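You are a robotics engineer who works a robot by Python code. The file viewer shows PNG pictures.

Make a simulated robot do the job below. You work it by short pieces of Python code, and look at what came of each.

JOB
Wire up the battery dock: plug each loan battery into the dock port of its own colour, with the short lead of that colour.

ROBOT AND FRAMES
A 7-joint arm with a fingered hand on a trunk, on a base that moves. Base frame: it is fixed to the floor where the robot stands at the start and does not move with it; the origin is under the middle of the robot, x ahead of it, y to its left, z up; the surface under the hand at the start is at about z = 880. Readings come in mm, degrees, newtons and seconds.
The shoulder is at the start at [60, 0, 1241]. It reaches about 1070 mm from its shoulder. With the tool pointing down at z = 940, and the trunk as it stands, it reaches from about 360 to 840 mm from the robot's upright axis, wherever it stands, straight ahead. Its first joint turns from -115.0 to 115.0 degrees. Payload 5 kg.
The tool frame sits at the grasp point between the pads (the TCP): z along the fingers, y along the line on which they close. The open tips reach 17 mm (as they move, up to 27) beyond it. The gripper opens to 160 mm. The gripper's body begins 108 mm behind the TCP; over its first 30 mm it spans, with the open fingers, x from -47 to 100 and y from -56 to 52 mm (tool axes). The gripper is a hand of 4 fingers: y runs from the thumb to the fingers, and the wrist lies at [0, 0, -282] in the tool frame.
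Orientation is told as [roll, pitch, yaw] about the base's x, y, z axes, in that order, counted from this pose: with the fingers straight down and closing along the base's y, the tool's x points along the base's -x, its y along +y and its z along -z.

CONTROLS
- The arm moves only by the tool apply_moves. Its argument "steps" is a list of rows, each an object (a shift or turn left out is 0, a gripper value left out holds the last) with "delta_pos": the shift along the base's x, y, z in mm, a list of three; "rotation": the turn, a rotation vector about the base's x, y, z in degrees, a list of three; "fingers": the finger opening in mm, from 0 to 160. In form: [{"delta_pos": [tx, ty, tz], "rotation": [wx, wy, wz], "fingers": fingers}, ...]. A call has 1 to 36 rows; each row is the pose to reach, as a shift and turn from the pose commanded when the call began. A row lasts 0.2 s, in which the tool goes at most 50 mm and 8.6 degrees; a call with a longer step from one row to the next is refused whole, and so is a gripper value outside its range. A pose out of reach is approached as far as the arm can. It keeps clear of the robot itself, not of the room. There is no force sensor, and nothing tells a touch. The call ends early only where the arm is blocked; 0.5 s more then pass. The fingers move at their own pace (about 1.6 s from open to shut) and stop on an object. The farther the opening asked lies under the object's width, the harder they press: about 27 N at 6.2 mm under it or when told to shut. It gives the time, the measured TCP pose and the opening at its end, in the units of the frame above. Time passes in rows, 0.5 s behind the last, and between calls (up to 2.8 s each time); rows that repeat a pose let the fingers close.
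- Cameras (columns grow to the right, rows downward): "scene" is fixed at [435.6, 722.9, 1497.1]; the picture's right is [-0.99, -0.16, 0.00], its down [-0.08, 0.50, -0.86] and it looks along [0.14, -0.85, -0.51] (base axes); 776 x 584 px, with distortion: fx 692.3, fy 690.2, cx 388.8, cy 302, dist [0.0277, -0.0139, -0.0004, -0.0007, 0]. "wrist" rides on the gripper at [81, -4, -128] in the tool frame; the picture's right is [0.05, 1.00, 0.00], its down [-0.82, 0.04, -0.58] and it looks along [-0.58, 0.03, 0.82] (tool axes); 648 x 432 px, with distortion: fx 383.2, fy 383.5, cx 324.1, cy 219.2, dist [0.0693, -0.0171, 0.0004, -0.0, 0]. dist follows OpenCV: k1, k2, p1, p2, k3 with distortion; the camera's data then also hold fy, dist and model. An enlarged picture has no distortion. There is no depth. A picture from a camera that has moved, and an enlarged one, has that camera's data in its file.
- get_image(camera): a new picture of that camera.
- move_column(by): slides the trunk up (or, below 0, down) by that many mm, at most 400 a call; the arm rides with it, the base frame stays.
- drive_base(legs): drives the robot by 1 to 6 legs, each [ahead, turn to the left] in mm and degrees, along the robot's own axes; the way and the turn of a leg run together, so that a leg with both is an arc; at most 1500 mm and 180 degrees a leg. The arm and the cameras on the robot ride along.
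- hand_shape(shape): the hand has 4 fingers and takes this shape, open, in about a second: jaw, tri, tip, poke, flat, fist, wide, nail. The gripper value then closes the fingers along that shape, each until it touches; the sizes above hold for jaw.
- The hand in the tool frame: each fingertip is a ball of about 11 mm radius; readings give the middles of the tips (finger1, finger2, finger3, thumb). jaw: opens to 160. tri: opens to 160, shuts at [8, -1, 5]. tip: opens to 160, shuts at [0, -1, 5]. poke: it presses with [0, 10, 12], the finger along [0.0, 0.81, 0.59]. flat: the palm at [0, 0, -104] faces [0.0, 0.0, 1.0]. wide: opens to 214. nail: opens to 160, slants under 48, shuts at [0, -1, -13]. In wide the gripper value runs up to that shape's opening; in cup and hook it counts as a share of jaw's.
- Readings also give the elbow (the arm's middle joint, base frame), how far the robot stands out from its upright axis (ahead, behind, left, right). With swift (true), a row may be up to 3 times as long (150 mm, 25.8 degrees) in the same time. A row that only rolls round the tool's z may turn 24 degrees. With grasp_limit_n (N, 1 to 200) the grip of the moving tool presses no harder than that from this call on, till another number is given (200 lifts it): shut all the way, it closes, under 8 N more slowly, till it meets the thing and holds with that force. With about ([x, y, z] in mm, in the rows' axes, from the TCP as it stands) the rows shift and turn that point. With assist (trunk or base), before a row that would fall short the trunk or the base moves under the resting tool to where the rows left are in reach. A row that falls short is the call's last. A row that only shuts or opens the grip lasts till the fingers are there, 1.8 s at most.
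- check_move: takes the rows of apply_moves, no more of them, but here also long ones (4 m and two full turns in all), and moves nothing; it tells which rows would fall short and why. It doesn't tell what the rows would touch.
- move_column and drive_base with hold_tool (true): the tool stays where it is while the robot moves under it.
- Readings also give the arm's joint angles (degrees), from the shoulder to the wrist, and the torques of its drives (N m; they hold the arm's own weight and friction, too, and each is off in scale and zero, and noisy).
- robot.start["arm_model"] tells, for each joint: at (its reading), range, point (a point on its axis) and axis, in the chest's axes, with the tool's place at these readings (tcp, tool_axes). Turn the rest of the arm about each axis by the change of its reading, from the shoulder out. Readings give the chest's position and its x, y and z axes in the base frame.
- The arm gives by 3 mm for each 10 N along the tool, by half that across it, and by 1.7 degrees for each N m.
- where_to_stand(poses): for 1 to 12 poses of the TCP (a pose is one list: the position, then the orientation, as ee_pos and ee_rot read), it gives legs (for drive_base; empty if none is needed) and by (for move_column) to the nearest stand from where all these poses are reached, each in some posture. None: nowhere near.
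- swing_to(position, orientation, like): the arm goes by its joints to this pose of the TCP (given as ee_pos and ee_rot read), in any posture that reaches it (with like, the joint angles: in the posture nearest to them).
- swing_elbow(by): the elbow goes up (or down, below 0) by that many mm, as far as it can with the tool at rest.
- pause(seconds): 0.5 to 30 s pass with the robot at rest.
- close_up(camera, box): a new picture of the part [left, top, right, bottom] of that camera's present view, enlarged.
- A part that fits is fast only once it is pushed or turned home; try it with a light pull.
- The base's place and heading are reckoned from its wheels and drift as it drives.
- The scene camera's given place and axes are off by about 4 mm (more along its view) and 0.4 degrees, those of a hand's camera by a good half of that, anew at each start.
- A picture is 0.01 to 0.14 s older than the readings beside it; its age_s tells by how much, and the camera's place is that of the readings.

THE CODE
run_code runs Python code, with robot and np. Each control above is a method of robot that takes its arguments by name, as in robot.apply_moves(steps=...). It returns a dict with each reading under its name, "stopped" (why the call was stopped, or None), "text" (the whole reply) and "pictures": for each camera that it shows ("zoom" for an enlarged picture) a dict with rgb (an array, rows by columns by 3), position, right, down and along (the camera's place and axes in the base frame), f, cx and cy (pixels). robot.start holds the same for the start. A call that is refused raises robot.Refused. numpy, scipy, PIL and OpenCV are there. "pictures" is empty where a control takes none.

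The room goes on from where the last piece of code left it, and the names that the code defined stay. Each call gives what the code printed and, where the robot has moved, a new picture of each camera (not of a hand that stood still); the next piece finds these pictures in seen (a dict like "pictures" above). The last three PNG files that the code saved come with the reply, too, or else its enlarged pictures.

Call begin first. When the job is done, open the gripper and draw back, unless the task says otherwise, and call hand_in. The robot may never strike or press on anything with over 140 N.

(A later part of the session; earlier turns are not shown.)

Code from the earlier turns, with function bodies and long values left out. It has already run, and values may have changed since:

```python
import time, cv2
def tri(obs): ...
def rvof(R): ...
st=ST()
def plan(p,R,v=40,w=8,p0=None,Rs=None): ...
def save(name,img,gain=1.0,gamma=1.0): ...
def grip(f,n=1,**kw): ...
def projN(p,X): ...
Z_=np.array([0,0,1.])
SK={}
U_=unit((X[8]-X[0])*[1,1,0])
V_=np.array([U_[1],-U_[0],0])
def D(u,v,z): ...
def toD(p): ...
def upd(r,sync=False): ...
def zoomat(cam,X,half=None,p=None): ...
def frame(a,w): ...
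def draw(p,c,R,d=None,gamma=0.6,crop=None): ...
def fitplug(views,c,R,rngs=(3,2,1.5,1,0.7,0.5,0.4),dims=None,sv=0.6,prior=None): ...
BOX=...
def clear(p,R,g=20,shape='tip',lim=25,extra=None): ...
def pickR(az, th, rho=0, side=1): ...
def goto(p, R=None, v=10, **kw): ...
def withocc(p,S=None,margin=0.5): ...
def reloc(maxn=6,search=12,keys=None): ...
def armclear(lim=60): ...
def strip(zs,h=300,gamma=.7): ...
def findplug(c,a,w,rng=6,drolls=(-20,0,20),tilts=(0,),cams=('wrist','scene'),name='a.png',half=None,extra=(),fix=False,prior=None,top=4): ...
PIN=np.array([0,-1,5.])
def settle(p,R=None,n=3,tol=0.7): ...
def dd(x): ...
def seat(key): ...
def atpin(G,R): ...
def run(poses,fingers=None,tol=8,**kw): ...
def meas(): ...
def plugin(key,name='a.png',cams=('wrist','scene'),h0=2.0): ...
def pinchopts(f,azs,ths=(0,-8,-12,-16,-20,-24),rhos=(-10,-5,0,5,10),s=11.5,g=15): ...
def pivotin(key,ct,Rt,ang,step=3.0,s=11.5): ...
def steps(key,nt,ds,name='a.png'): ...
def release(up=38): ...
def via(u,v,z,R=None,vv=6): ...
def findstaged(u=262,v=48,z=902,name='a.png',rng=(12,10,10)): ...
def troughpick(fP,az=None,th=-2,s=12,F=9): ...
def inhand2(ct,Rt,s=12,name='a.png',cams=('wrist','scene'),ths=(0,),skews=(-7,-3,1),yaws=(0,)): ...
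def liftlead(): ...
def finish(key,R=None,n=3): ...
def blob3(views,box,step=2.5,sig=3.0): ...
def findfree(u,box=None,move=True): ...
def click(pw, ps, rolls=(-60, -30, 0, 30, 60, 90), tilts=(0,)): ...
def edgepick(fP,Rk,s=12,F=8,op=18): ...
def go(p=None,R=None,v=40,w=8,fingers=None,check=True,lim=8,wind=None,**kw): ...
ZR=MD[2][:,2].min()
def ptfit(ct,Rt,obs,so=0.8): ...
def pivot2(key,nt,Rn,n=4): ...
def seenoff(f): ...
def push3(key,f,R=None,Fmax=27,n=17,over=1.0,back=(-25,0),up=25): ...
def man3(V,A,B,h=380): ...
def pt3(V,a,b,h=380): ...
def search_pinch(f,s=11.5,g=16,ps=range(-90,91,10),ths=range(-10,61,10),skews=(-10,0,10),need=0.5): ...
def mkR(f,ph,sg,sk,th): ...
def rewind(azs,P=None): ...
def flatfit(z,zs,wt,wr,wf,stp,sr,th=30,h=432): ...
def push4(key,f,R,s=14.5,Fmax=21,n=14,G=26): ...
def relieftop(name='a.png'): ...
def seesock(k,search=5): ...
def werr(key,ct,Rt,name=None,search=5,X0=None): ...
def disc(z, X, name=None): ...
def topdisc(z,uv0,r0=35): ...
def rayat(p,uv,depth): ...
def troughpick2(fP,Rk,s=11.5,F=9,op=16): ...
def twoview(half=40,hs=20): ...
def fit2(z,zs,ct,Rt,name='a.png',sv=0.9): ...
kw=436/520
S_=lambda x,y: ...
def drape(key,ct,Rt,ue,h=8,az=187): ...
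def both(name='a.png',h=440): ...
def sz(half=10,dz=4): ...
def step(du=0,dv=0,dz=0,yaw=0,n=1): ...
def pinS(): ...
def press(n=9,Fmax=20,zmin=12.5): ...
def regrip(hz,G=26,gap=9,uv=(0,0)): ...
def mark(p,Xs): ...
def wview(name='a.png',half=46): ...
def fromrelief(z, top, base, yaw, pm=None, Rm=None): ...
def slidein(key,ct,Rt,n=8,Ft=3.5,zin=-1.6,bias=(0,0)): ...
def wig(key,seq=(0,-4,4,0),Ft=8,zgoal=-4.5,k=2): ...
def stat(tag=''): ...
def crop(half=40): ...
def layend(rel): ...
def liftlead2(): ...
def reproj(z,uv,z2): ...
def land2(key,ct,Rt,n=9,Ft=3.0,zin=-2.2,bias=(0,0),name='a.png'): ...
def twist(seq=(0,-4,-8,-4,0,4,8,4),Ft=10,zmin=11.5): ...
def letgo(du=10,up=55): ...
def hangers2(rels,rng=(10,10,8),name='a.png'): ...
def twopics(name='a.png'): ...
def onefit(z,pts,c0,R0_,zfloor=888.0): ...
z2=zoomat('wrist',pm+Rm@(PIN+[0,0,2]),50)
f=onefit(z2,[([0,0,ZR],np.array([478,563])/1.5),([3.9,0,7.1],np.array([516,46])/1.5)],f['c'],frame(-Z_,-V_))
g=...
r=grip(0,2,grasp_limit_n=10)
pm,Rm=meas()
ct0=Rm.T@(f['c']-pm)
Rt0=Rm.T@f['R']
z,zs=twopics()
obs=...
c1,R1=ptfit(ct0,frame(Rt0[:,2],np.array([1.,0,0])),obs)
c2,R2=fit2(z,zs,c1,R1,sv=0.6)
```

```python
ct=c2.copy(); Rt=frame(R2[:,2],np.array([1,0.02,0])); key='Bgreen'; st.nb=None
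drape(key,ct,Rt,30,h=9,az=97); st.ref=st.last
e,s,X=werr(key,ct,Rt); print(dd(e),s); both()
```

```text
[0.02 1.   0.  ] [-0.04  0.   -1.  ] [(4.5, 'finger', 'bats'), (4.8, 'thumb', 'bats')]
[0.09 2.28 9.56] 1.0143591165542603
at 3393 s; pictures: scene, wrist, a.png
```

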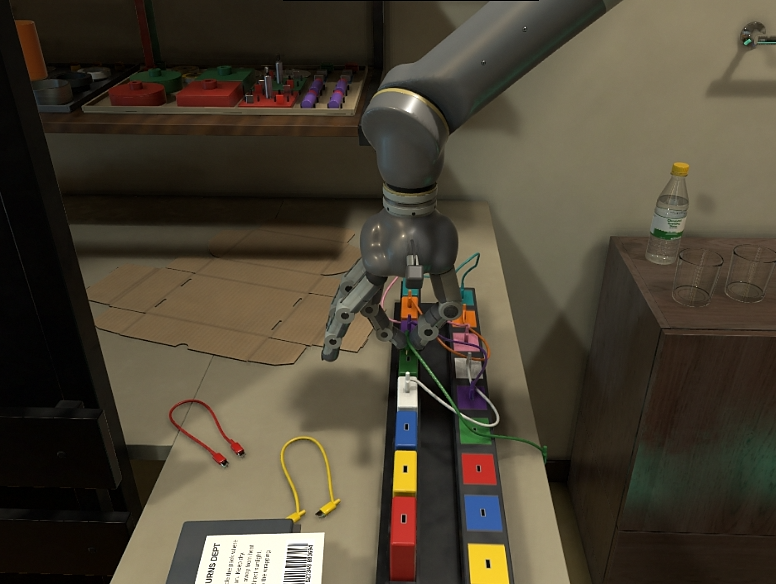

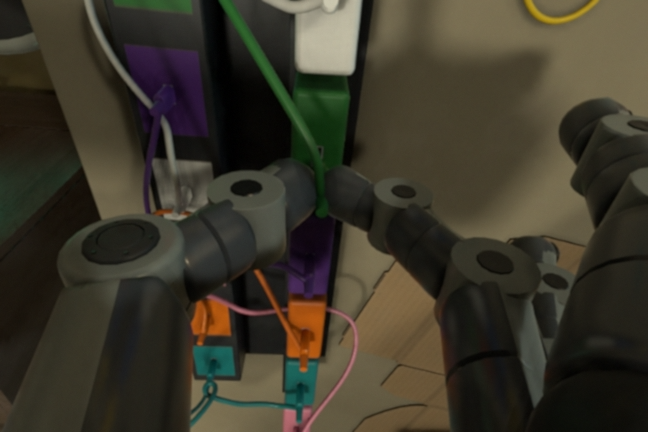

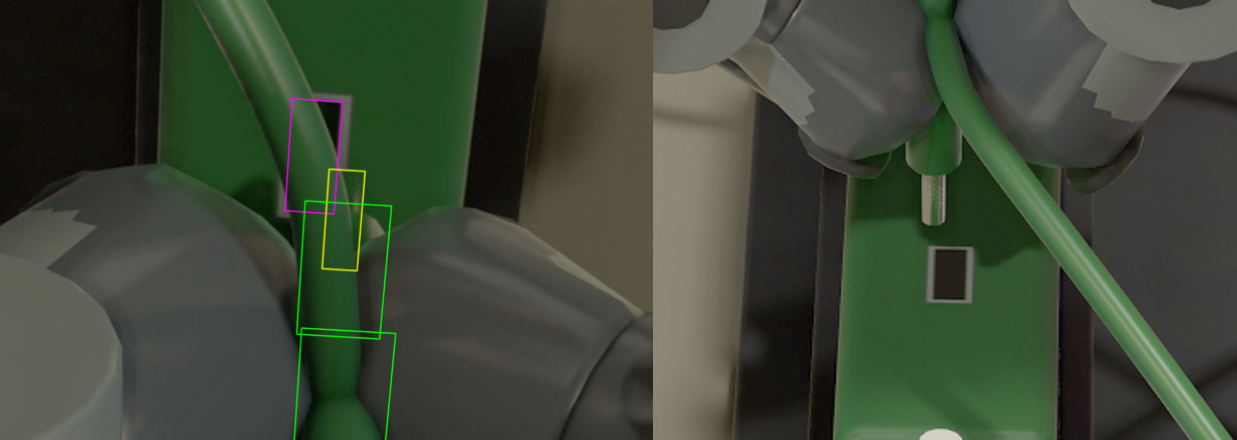

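```python
ims=[]
step(0,-2,-3,n=2); ims.append(sz()); step(0,0,-2.5,n=2); ims.append(sz())
e,s,X=werr(key,ct,Rt); print(dd(e),s,dd(X-SK[key])); save('a.png',strip([dict(rgb=st.ov)]+[dict(rgb=i) for i in ims],480))
```

```text
tip-S [-0.7 -1.   5.9] F [ 0.2 -1.3  2.1] 2.2
  tip-S [ 0.5 -0.9  2.6] F [ 0.1 -0.1  0.1] 2.2
[-0.49 -0.03  2.64] 1.4395045042037964 [ 1.  -0.9  0. ]
at 3394 s; pictures: scene, wrist, a.png
```

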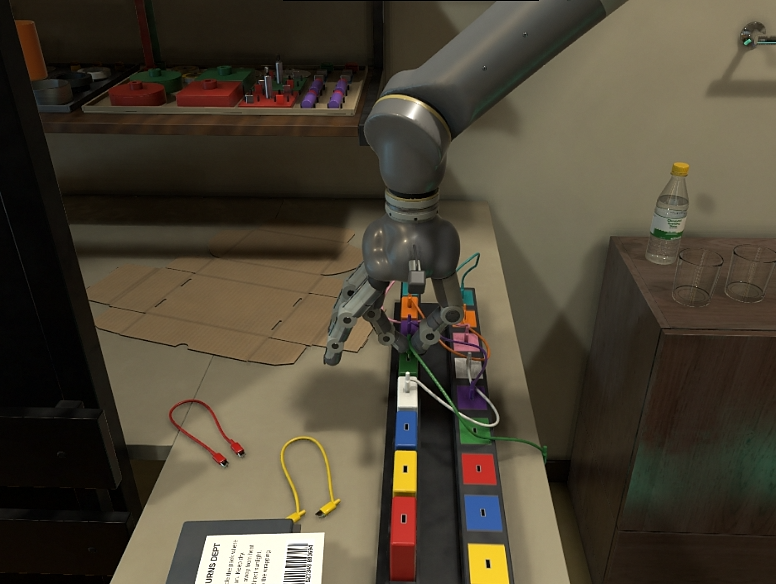

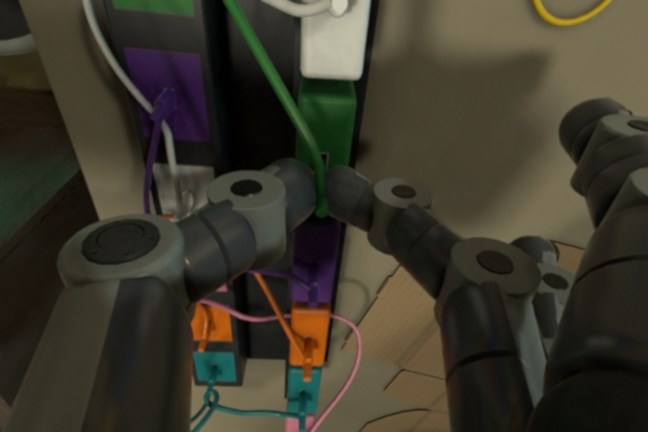

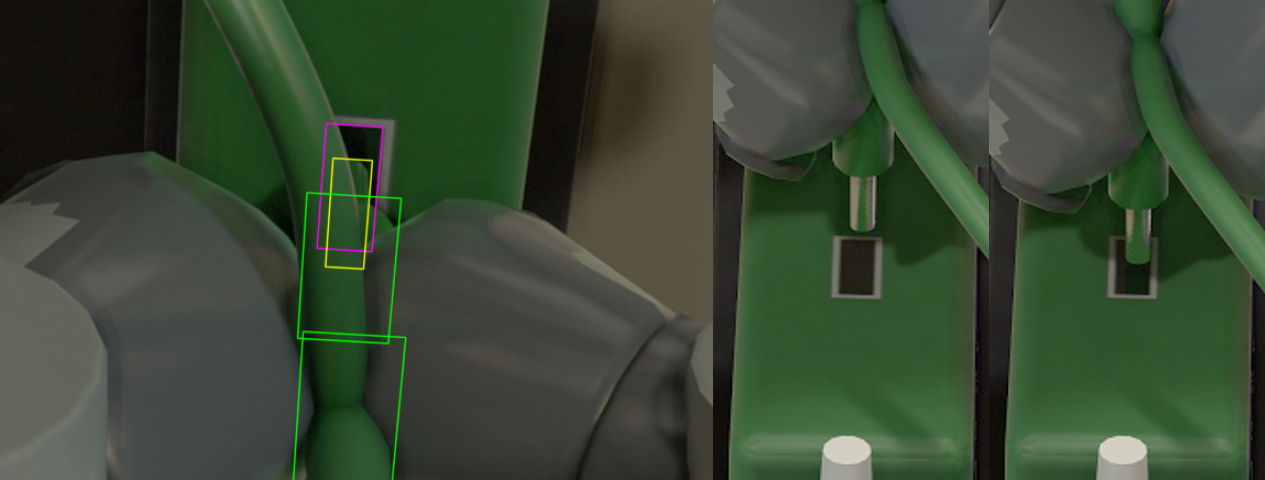

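```python
ims=[]
step(0.6,0.5,-1.2,n=2); ims.append(sz()); step(0,0,-1.2,n=2); ims.append(sz())
e,s,X=werr(key,ct,Rt); print(dd(e),s,dd(X-SK[key])); save('a.png',strip([dict(rgb=st.ov)]+[dict(rgb=i) for i in ims],520))
```

```text
tip-S [ 1.2 -0.   0.8] F [ 0.2 -1.8  2.4] 2.2
  tip-S [0.4 0.6 0.4] F [-0.1 -0.5  0.6] 2.2
[0.69 0.26 0.4 ] 0.6585922241210938 [-0.3  0.3  0. ]
at 3395 s; pictures: scene, wrist, a.png
```

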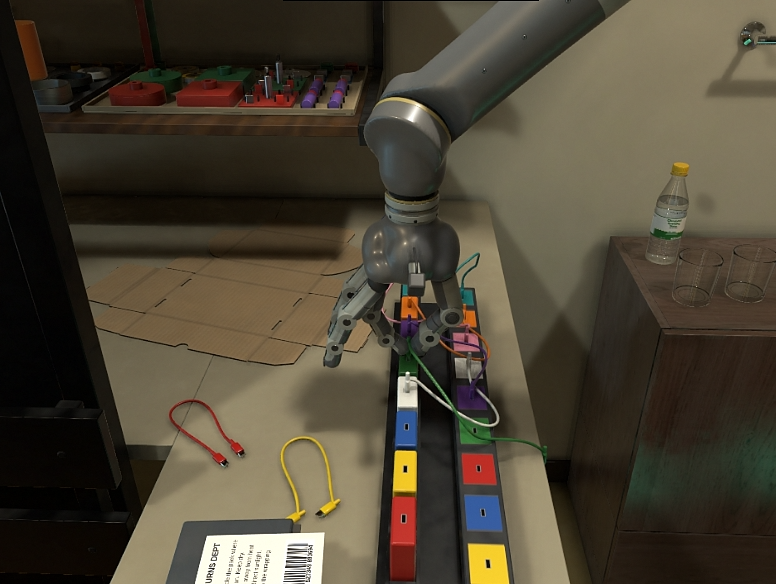

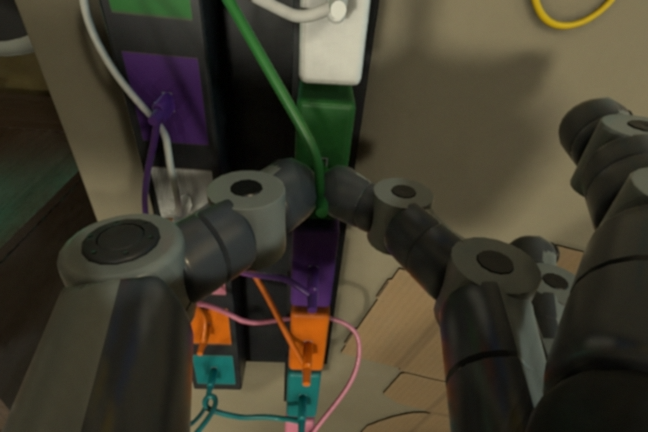

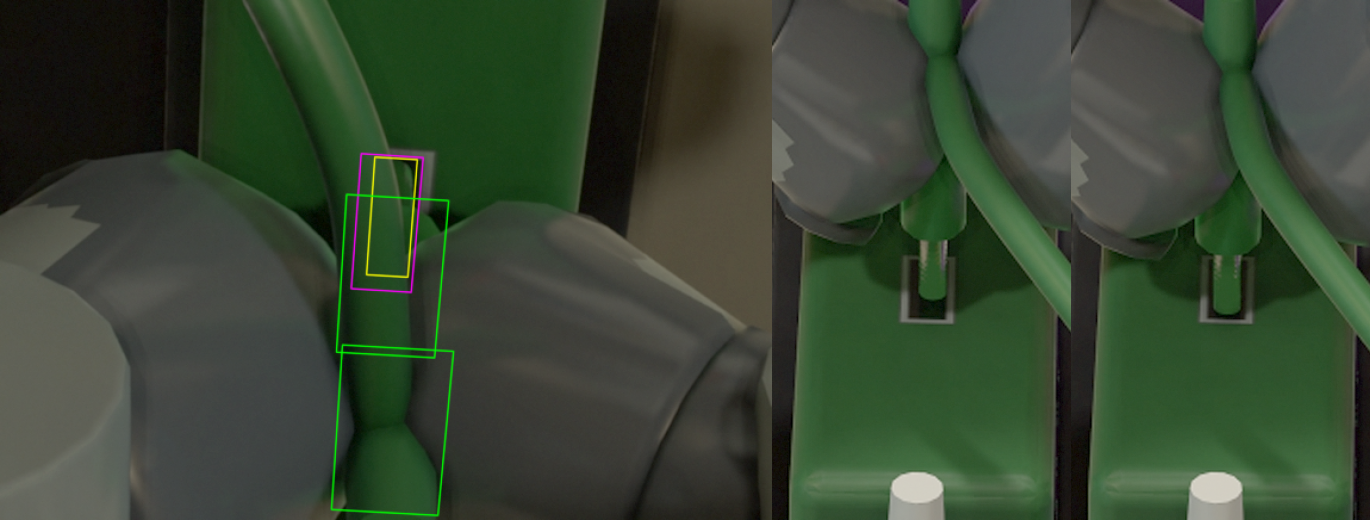

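```python
grip(0,1,grasp_limit_n=20); st.ref=st.last; ims=press(Fmax=14,zmin=13.5); save('a.png',np.hstack(ims))
```

```text
pinch-S [-1.  -1.8 18.1] F [ 0.1 -0.1  0.4] 1.9
  pinch-S [ 0.2 -1.8 16.9] F [-0.2  0.5  1. ] 1.9
  pinch-S [ 0.3 -1.7 16.6] F [ 0.  -0.7  3.1] 1.9
  pinch-S [ 0.3 -1.9 16. ] F [-0.3  0.3  3.3] 2.3
  pinch-S [ 0.1 -1.6 15.7] F [-0.2 -0.9  6.9] 2.3
  pinch-S [ 0.  -0.6 14.8] F [-0.  -0.4  6.7] 2.3
  pinch-S [-1.  -1.5 13.6] F [-0.1 -1.   8.6] 2.4
  pinch-S [-1.1 -1.4 13.1] F [-0.1 -1.1  9.4] 2.4
at 3399 s; pictures: scene, wrist, a.png
```

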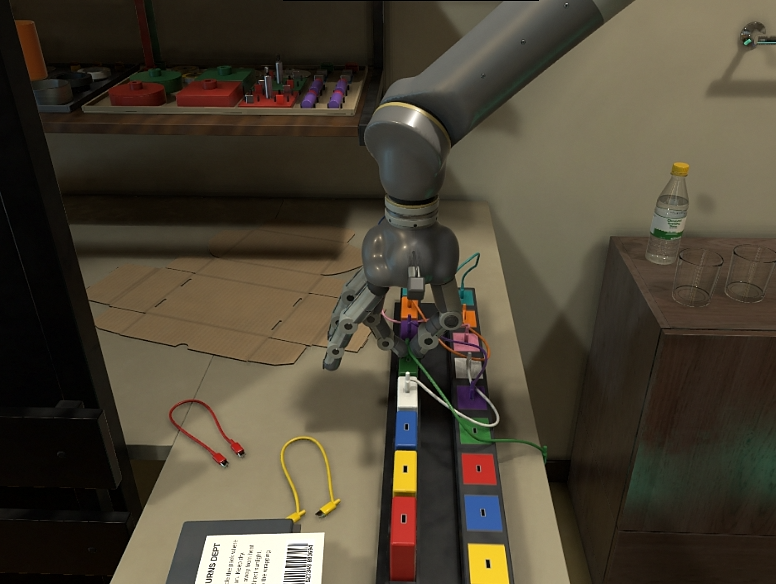

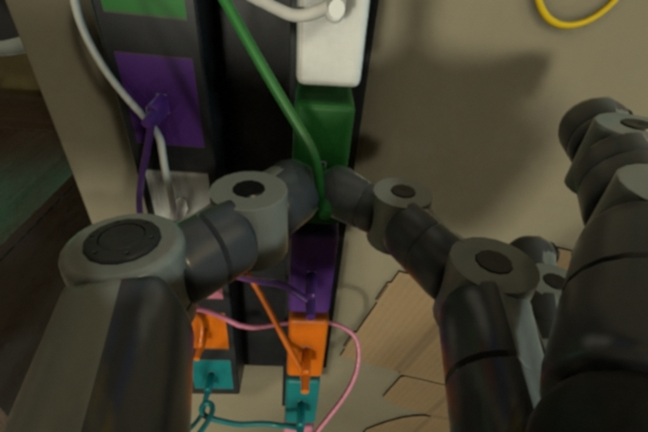

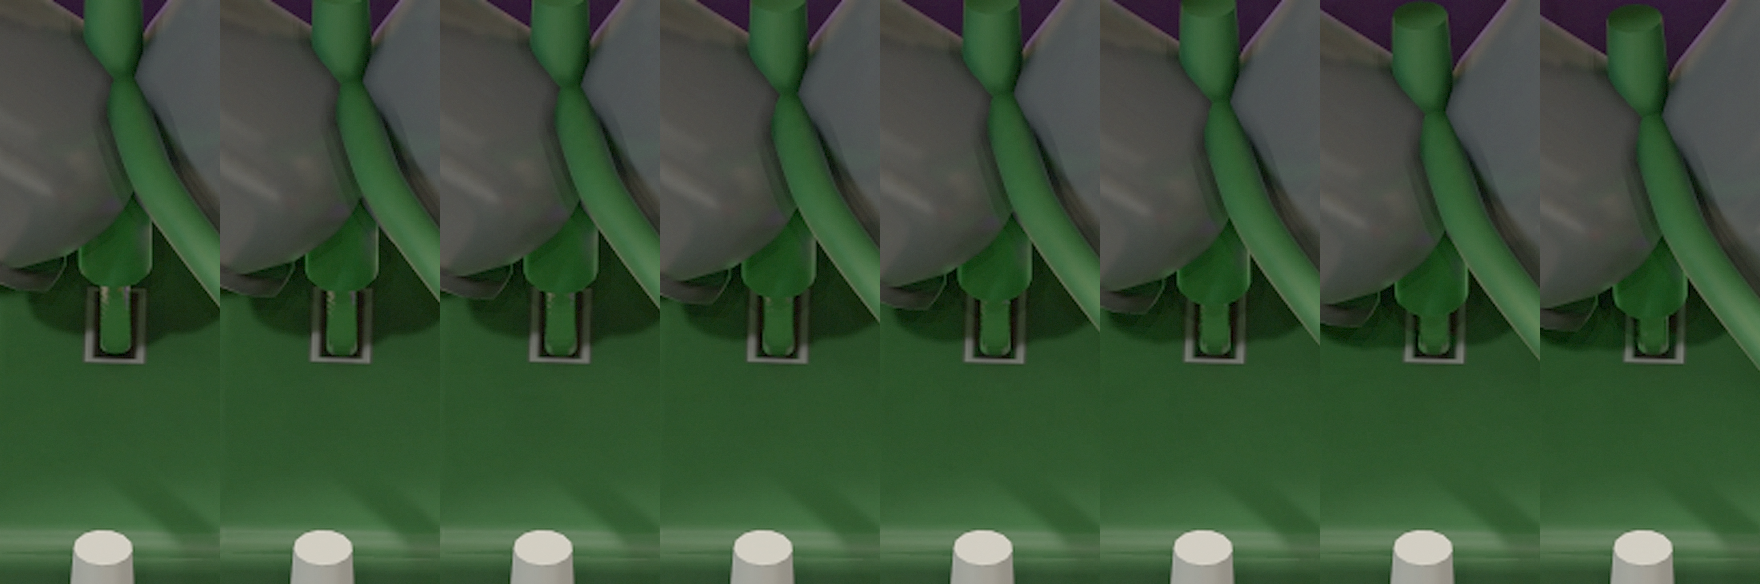

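```python
im0=regrip(21.5,uv=(0,-0.6),G=27,gap=7); ims=press(n=16,Fmax=24,zmin=14); save('a.png',np.hstack([im0]+ims[::2]+[ims[-1]]))
```

```text
regrip at [-0.1 -0.2 20.8]
  pinch-S [ 0.7 -0.7 20.7] F [-0.4  0.7  1.7] 0.1
  pinch-S [ 0.7 -0.8 20.7] F [-0.1 -0.6  3.8] 0.1
  pinch-S [ 0.8 -0.6 20.3] F [-0.1 -0.3  6.9] 0.1
  pinch-S [ 0.8 -0.5 20.3] F [-0.4  0.9  5.4] 0.1
  pinch-S [ 0.4  0.3 20.1] F [-0.1  0.5 10.5] 0.1
  pinch-S [ 0.8 -0.3 19. ] F [-0.7  2.   9.2] 0.1
  pinch-S [ 0.6  0.  19.4] F [-0.  -0.5 13.4] 0.1
  pinch-S [ 0.6 -0.1 16.1] F [-0.3 -0.7  9.8] 0.1
  pinch-S [ 0.5 -0.4 15.6] F [-0.4  1.6  9.5] 0.1
  pinch-S [ 1.8  0.7 15.5] F [-0.  -0.9 13.3] 0.1
  pinch-S [ 2.1  0.5 15.2] F [-1.2  0.9 13.6] 0.1
  pinch-S [ 1.4  0.5 14.9] F [-0.5  0.6 15.9] 0.1
  pinch-S [ 1.6 -0.2 14.3] F [-1.5  1.  15.7] 0.1
  pinch-S [ 1.4 -0.2 13.9] F [-0.2 -0.8 20.7] 0.1
at 3409 s; pictures: scene, wrist, a.png
```

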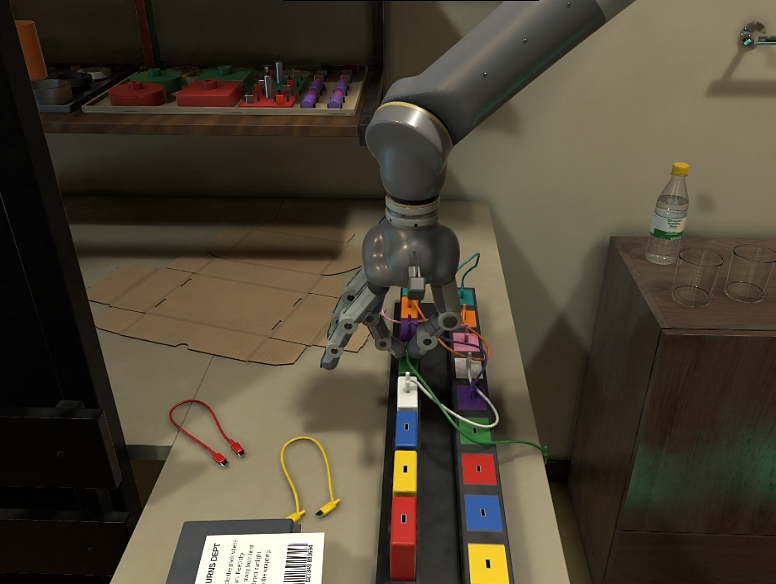

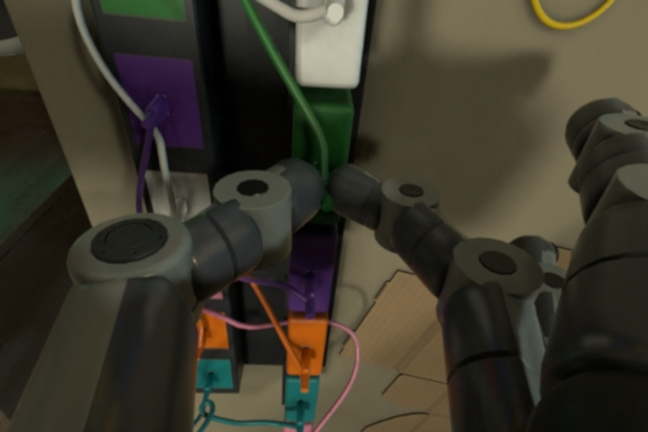

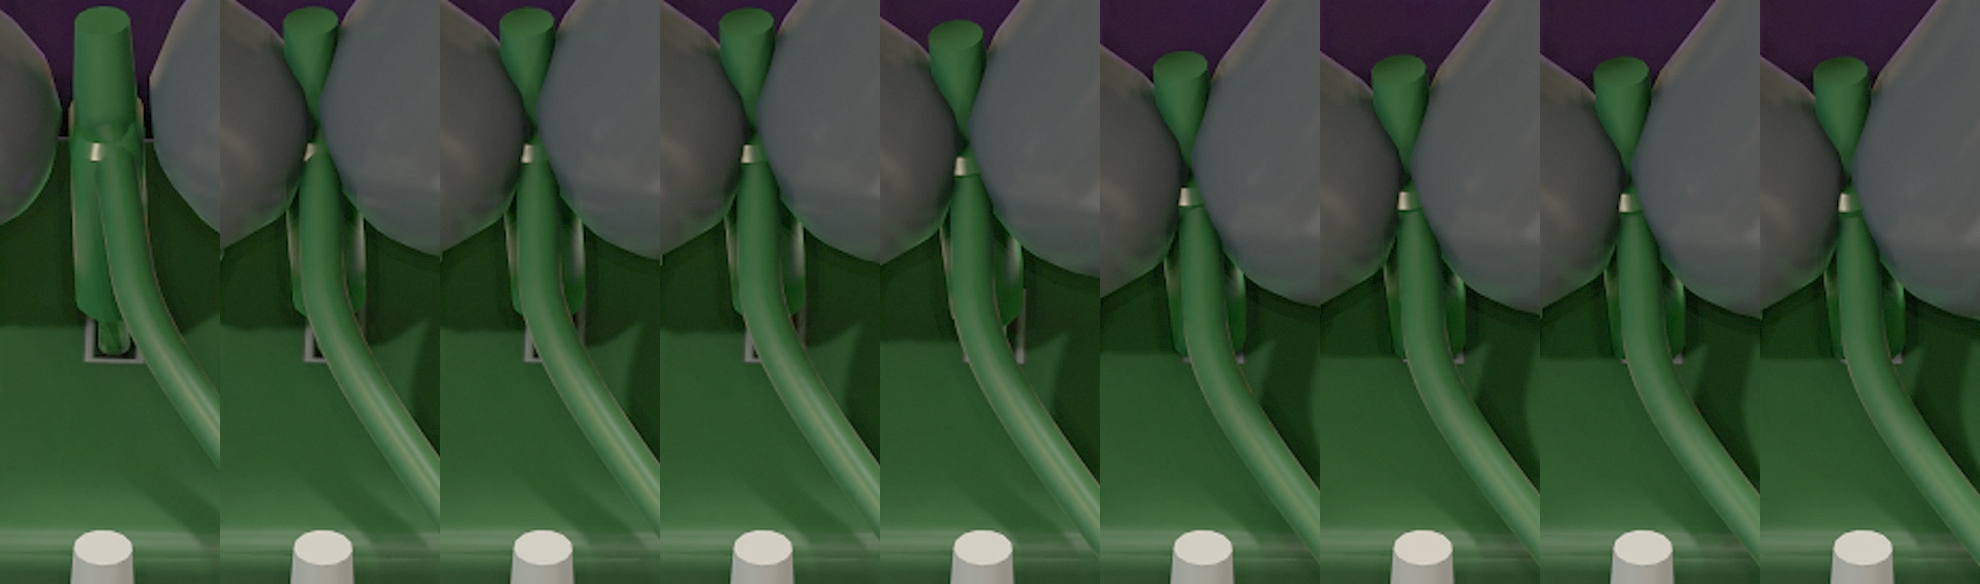

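```python
letgo(du=0,up=55); f=plugin(key)
```

```text
wfix: no socket
Bgreen showing 0.9 lean u,v [0.2 0.7] rear [ 0.55  0.01 17.39] score 0.60
at 3414 s; pictures: scene, wrist, a.png
```

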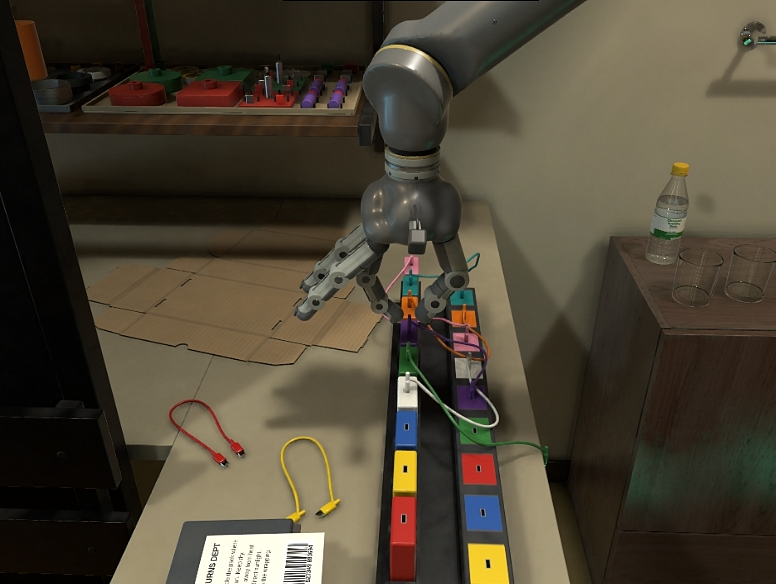

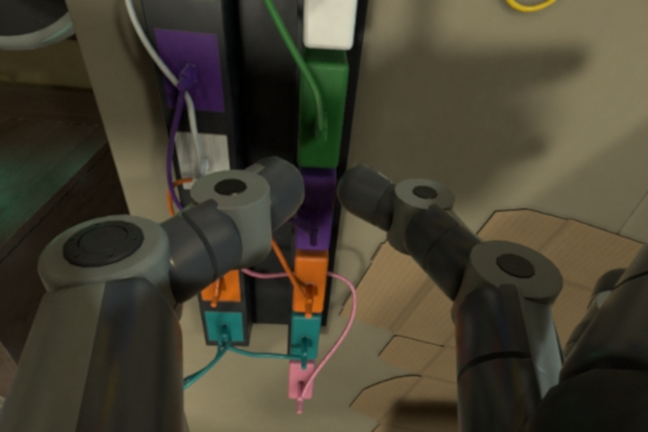

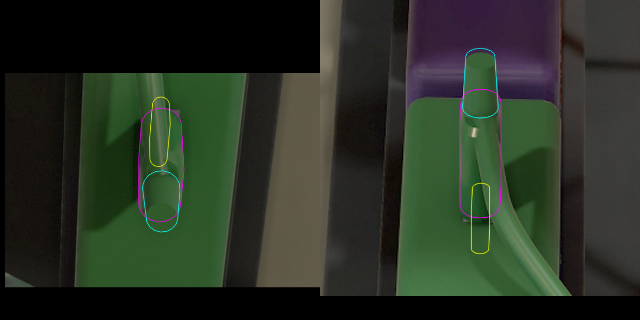

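```python
seat(key); go(D(10,40,1110),v=15); go(D(10,30,1100),pickR(187,-12,0),v=15,w=6); upd(robot.pause(seconds=0.5)); reloc()
z1=zoomat('wrist',SK[key]+Z_*10,36); z2=zoomat('scene',SK[key]+Z_*10,14); z3=zoomat('scene',D(40,-90,875),30); save('b.png',strip([z1,z2,z3],400),gamma=.55); f=plugin(key)
```

```text
reloc ['Bblue', 'Byellow'] [ 0.27 -0.06  0.29  0.01 -0.    0.01] res 0.0 ok True
Bgreen showing -0.7 lean u,v [0.1 0.5] rear [-0.09  0.14 15.76] score 0.48
at 3419 s; pictures: scene, wrist, b.png, a.png
```

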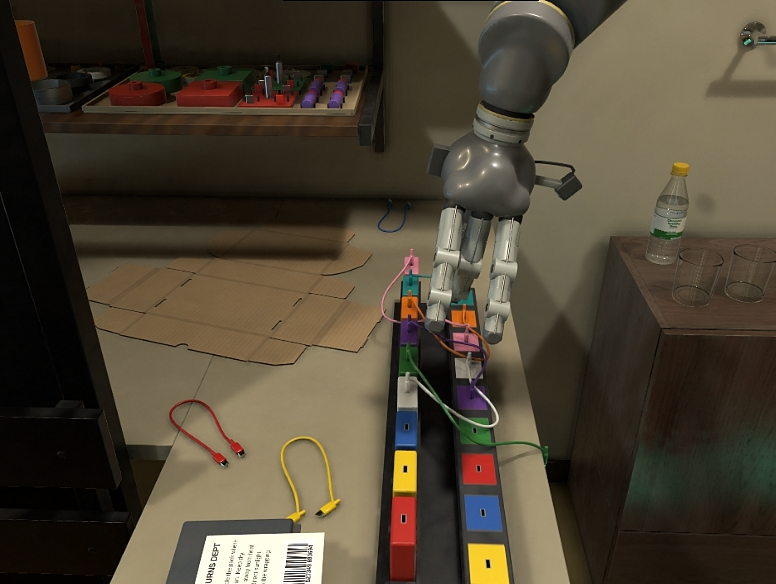

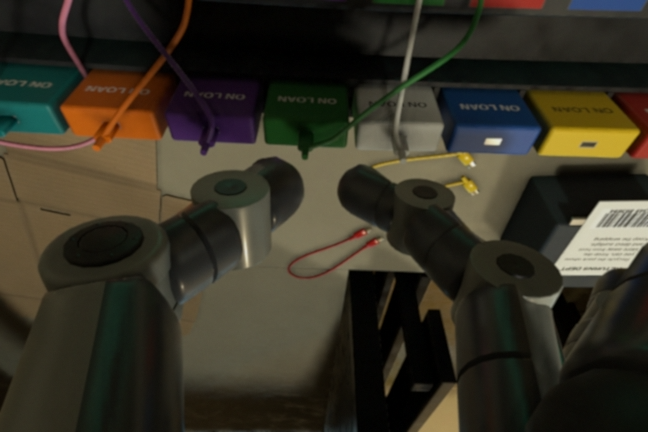

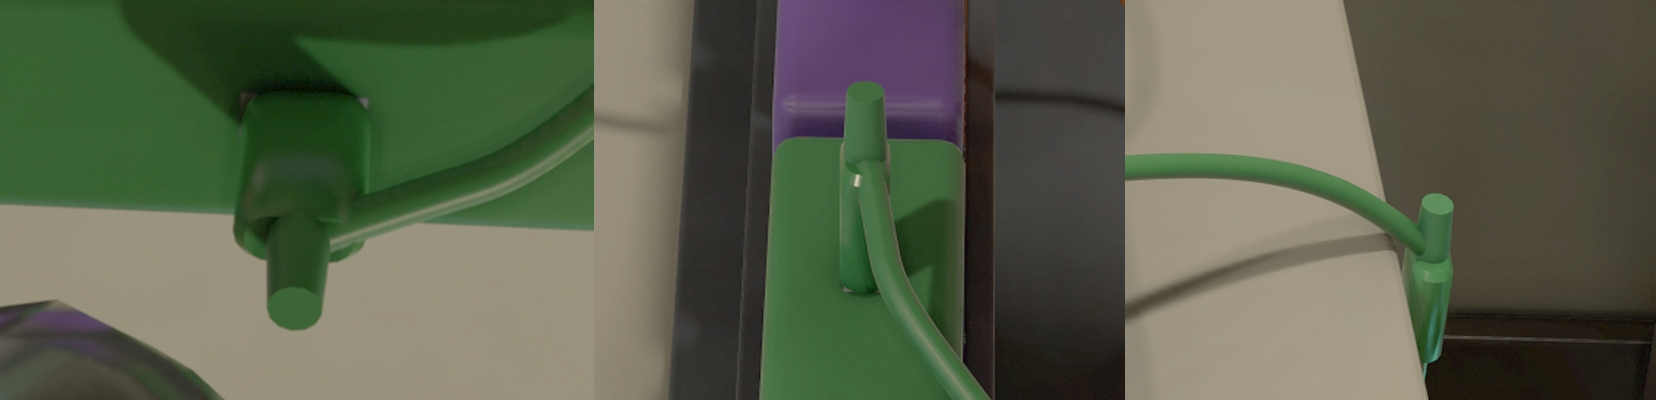

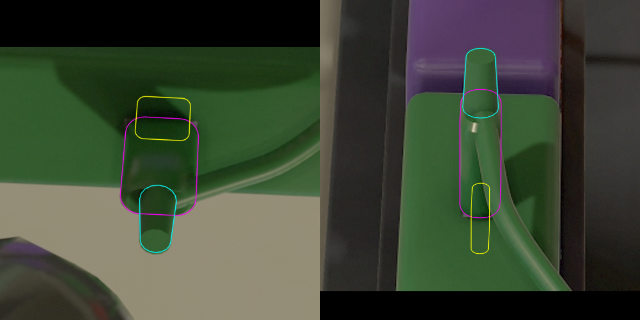

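```python
go(D(40,-150,1090),v=20); go(D(40,-150,1000),v=15); upd(robot.pause(seconds=0.5)); print(st.last['joint angles']); z1=zoomat('wrist',D(45,-92,875),70); save('b.png',strip([z1],400),gamma=.55)
```

```text
[9.9, 22.4, 7.1, 140.3, -11.3, 6.4, -90.2]
at 3424 s; pictures: scene, wrist, b.png
```

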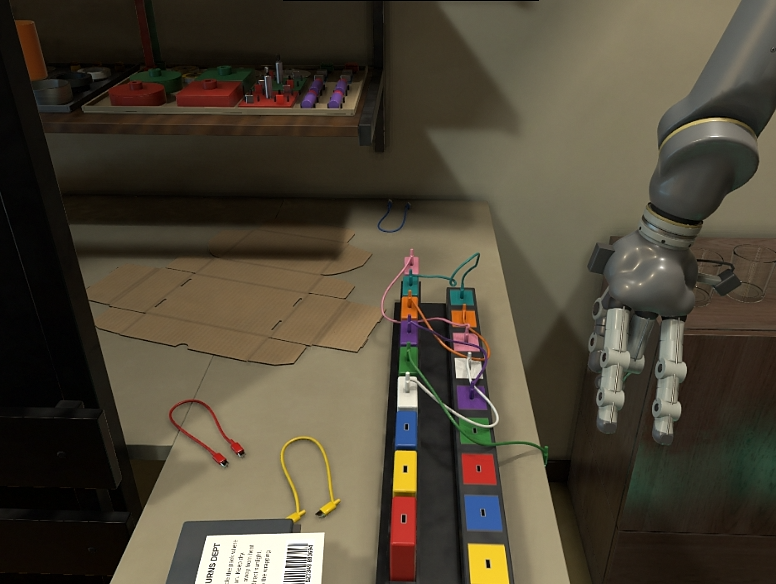

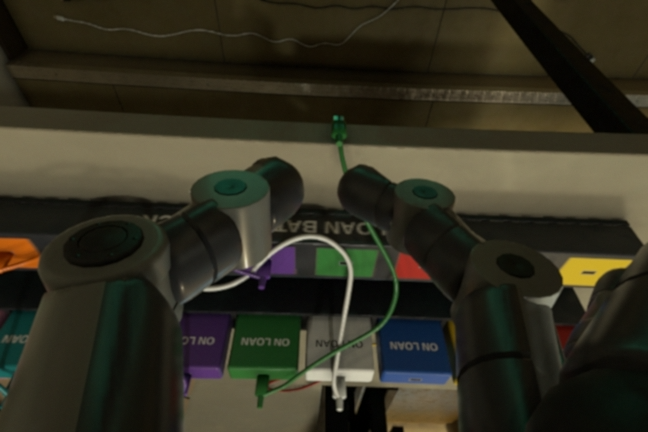

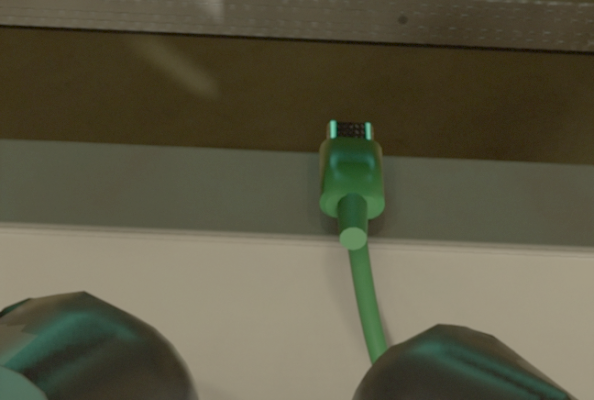

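```python
fP=click((339,129),(546,457),rolls=(-30,0,30)); print(BOX['table'] if 'table' in BOX else BOX.keys())
pinchopts(fP,(150,165,187,210,225),s=12)
```

```text
[ 54.76 -94.56 870.63] [0.39, 0.39]
plug c [ 54.43 -93.45 861.05] a [-0.01 -0.01 -1.  ] w [ 1.    0.08 -0.01] score 0.52 offs [ 0.12 -0.04  0.04]
[(-790, 406), (-88.5, 386), (852, 881.2)]
[(-7.4, 187, 0, 0, 4, ['thumb']), (-7.4, 187, 0, 5, 7, ['thumb']), (-7.6, 187, 0, 10, 11, ['thumb']), (-10.2, 187, 0, -5, 6, ['outer'])]
[(-7.0, 187, -8, -5, 6, ['thumb']), (-7.0, 187, -8, 0, 4, ['thumb']), (-7.0, 187, -8, 5, 7, ['thumb']), (-7.0, 187, -8, 10, 11, ['thumb'])]
[(-6.9, 187, -12, -5, 6, ['thumb']), (-6.9, 187, -12, 0, 4, ['thumb']), (-6.9, 187, -12, 5, 7, ['thumb']), (-6.9, 187, -12, 10, 11, ['thumb'])]
[(-6.8, 187, -16, -5, 6, ['thumb']), (-6.8, 187, -16, 0, 4, ['thumb']), (-6.8, 187, -16, 5, 7, ['thumb']), (-6.8, 187, -16, 10, 11, ['thumb'])]
[(-6.8, 187, -20, -5, 6, ['thumb']), (-6.8, 187, -20, 0, 4, ['thumb']), (-6.8, 187, -20, 5, 7, ['thumb']), (-6.8, 187, -20, 10, 11, ['thumb'])]
[(-6.7, 187, -24, -5, 6, ['thumb']), (-6.7, 187, -24, 0, 4, ['thumb']), (-6.7, 187, -24, 5, 7, ['thumb']), (-6.7, 187, -24, 10, 11, ['thumb'])]
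at 3424 s; pictures: a.png
```

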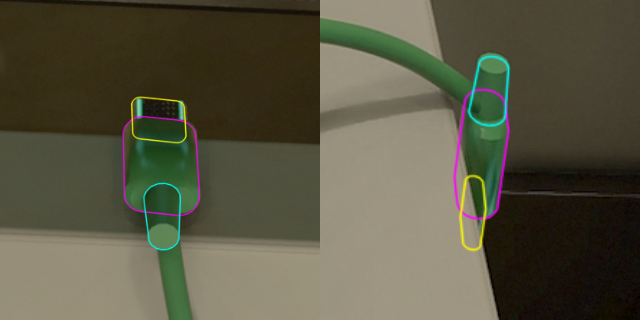

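```python
go(D(20,-130,1010),v=15); zw=zoomat('wrist',D(60,-55,900),90); zc=zoomat('scene',D(60,-50,900),48); save('a.png',np.hstack([np.pad(zw['rgb'],((0,584-zw['rgb'].shape[0]),(0,0),(0,0))),zc['rgb']]),gamma=.6); print(zw['rgb'].shape)
```

```text
(436, 648, 3)
at 3425 s; pictures: scene, wrist, a.png
```

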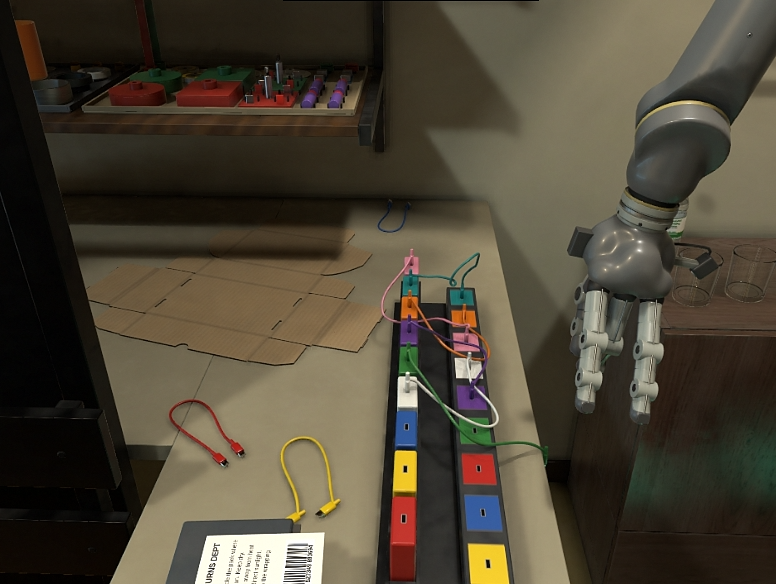

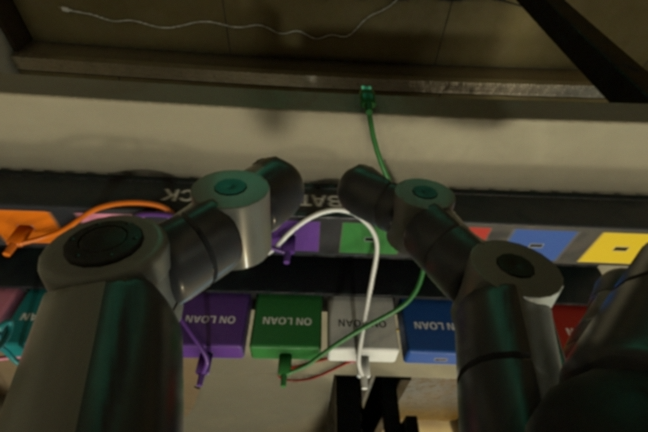

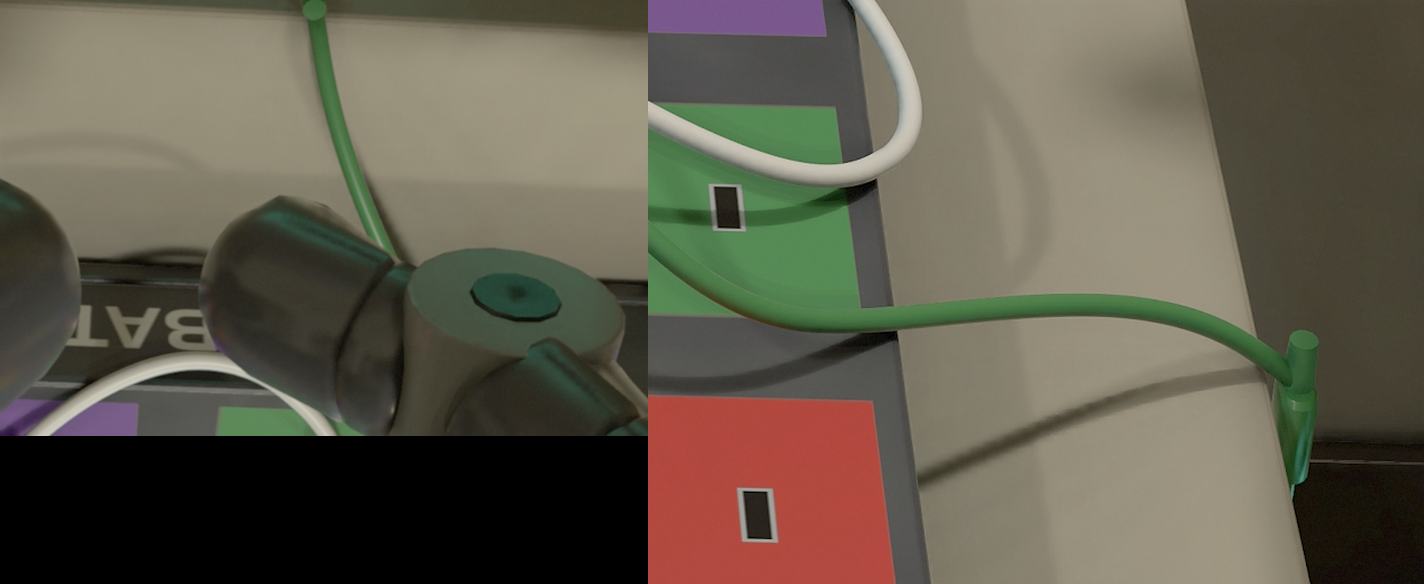

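```python
def trace(pA,A,pB,B):
    B=np.array(B,float); t=np.linspace(0,len(B)-1,200); Bs=np.c_[np.interp(t,range(len(B)),B[:,0]),np.interp(t,range(len(B)),B[:,1])]; out=[]
    for a in A:
        best=min((tri([(pA,*a),(pB,*b)]) for b in Bs),key=lambda r:r[1][0]); out.append(best[0]); print(toD(best[0]).round(1),best[1][0])
    return np.array(out)
C=trace(zc,[(1260-648,353),(1220-648,329),(1170-648,311),(1120-648,305),(1060-648,305),(1000-648,309)],zw,[(316,15),(322,50),(330,95),(343,145),(360,190),(378,230),(392,258)])
for az in (187,195,203):
    for rho in (10,18,25):
        Rk=pickR(az,-12,rho); print(az,rho,clear(atpin(C[2],Rk),Rk,13,'tip',12)[:3],clear(atpin(C[2],Rk),Rk,0,'tip',12)[:2])
```

```text
[ 55.4 -86.7 884.8] 0.02
[ 57.7 -79.4 891.6] 0.03
[ 61.6 -70.3 898.7] 0.0
[ 66.8 -61.4 904.3] 0.0
[ 72.6 -51.6 908.5] 0.55
[ 72.4 -44.9 904.5] 3.45
187 10 [(3.4, 'thumb', 'table'), (9.2, 'finger', 'table')] [(4.5, 'thumb', 'table'), (8.1, 'finger', 'table')]
187 18 [(1.0, 'thumb', 'table'), (11.7, 'finger', 'table')] [(3.0, 'thumb', 'table'), (9.6, 'finger', 'table')]
187 25 [(-1.1, 'thumb', 'table')] [(1.7, 'thumb', 'table'), (11.0, 'finger', 'table')]
195 10 [(3.4, 'thumb', 'table'), (9.2, 'finger', 'table')] [(4.5, 'thumb', 'table'), (8.1, 'finger', 'table')]
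195 18 [(1.0, 'thumb', 'table'), (11.7, 'finger', 'table')] [(3.0, 'thumb', 'table'), (9.6, 'finger', 'table')]
195 25 [(-1.1, 'thumb', 'table')] [(1.7, 'thumb', 'table'), (11.0, 'finger', 'table')]
203 10 [(3.4, 'thumb', 'table'), (9.2, 'finger', 'table')] [(4.5, 'thumb', 'table'), (8.1, 'finger', 'table')]
203 18 [(1.0, 'thumb', 'table'), (11.7, 'finger', 'table')] [(3.0, 'thumb', 'table'), (9.6, 'finger', 'table')]
203 25 [(-1.1, 'thumb', 'table')] [(1.7, 'thumb', 'table'), (11.0, 'finger', 'table')]
at 3425 s; pictures: none, as the robot has not moved
```

```python
Rk=pickR(202,-8,9); G=D(63,-67.5,900.5); print(clear(atpin(G,Rk),Rk,13,'tip',15))
grip(13,1); go(D(60,-85,990),Rk,v=15,w=5); goto(atpin(G+Z_*30,Rk),Rk,v=10,check=False); goto(atpin(G+Z_*6,Rk),Rk,v=8,check=False); print(settle(atpin(G,Rk),n=2))
pm,Rm=meas(); zw=zoomat('wrist',pm+Rm@PIN,70); zc=zoomat('scene',D(60,-70,900),35); o=zw['rgb'].copy(); cv2.circle(o,tuple(int(x) for x in projN(zw,pm+Rm@PIN)[0]),4,(255,0,0),-1); save('a.png',strip([dict(rgb=o),zc],436),gamma=.6)
```

```text
[(5.5, 'thumb', 'table'), (10.8, 'finger', 'table')]
[ 0.29 -0.32  0.86]
at 3430 s; pictures: scene, wrist, a.png
```

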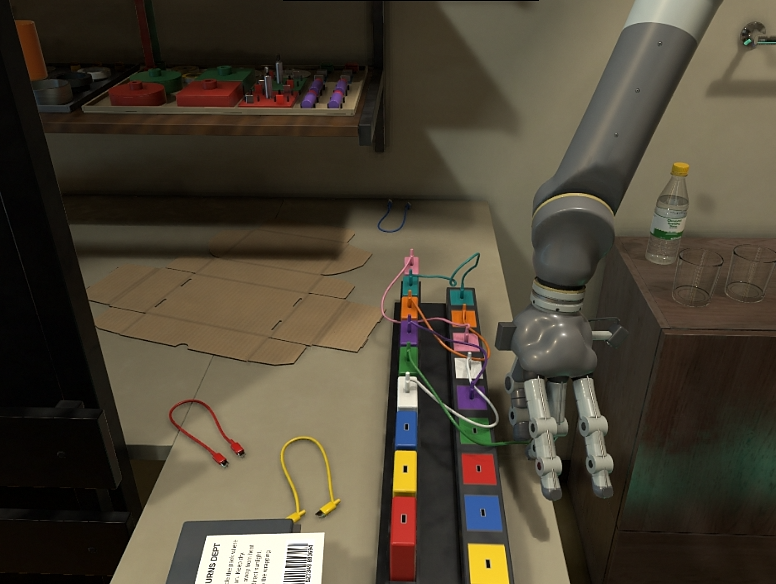

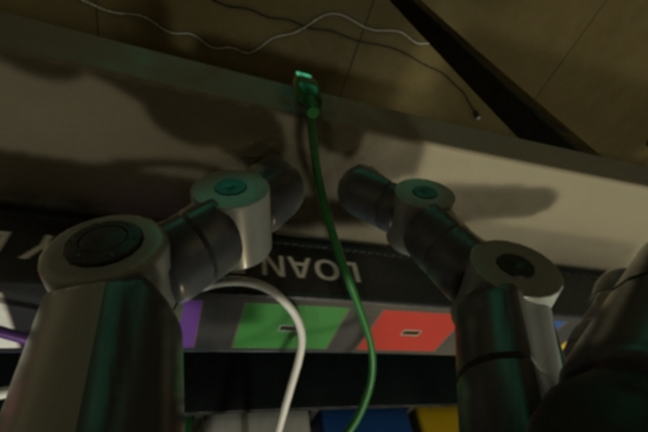

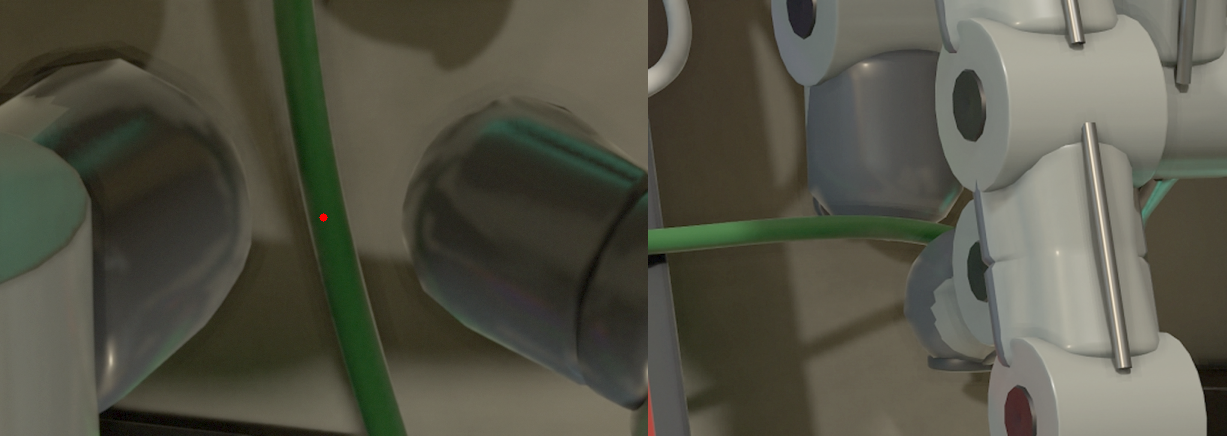

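```python
grip(0,2,grasp_limit_n=9); print(st.last['finger_gap']); off=st.p-meas()[0]
via(63,-70,925,vv=5); via(70,-62,946,vv=5); Rk=pickR(192,-8,14); via(95,-40,946,Rk,vv=5); upd(robot.pause(seconds=1)); armclear(30)
pm,Rm=meas(); f=findplug(pm+Rm@PIN+U_*-4+V_*-24-Z_*41,-Z_,U_,rng=(12,12,10),drolls=(-60,-30,0,30,60,90),tilts=(0,),name='a.png',fix=True,top=5); print('rear rel',dd(f['c']-16.5*f['R'][:,2]-pm-Rm@PIN))
```

```text
0.0
clear [(13.1, 'thumb', 'dock'), (18.6, 'finger', 'dock')] elbow [ -40.75 -277.2  1548.5 ]
plug c [ 98.04 -65.73 903.77] a [-0. -0. -1.] w [ 1.    0.06 -0.  ] score 0.55 offs [-0.06  0.05 -0.03]
rear rel [  3.49 -26.16 -24.3 ]
at 3438 s; pictures: scene, wrist, a.png
```

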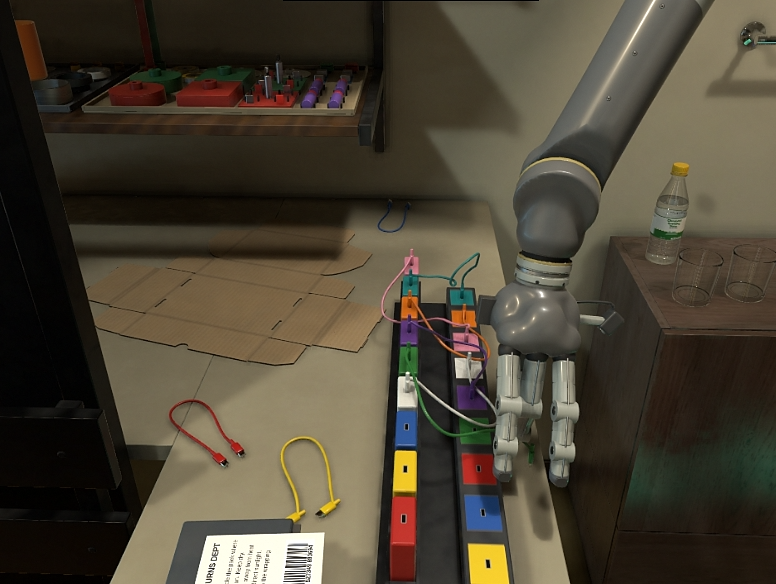

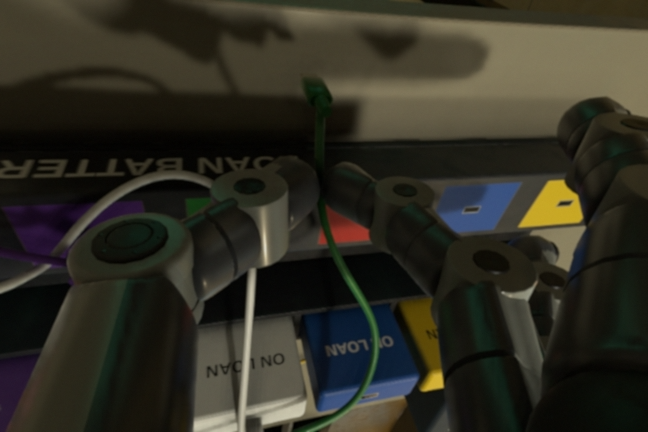

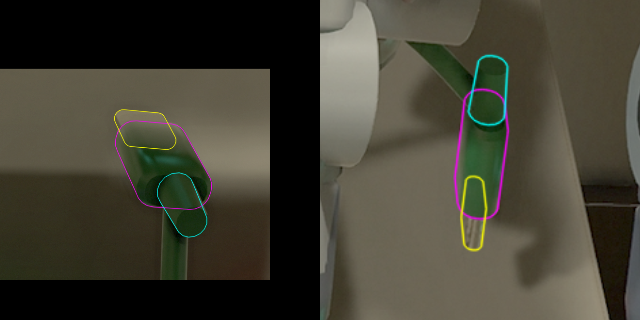

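```python
off=st.p-meas()[0]; Rk=pickR(195,-8,16)
pts=[(102,-36,936),(102,-36,930),(102,-45,927),(102,-53,921),(101,-57,912),(90,-55,911),(75,-52,911),(58,-50,911)]
print([ (clear(atpin(D(*q),Rk),Rk,0,'tip',12) or [None])[0] for q in pts])
if min((clear(atpin(D(*q),Rk),Rk,0,'tip',12) or [(12,)])[0][0] for q in pts)>2:
    ims=[]
    for i,q in enumerate(pts):
        via(*q,Rk,vv=4)
        if i in (4,7): pm,Rm=meas(); ims.append(zoomat('wrist',pm+Rm@PIN-V_*24-Z_*24,90))
    save('a.png',strip(ims,400),gamma=.55)
```

```text
[(3.4, 'thumb', 'dock'), (-1.1, 'thumb', 'dock'), (6.0, 'thumb', 'dock'), None, None, None, None, (10.5, 'thumb', 'dock')]
at 3438 s; pictures: none, as the robot has not moved
```

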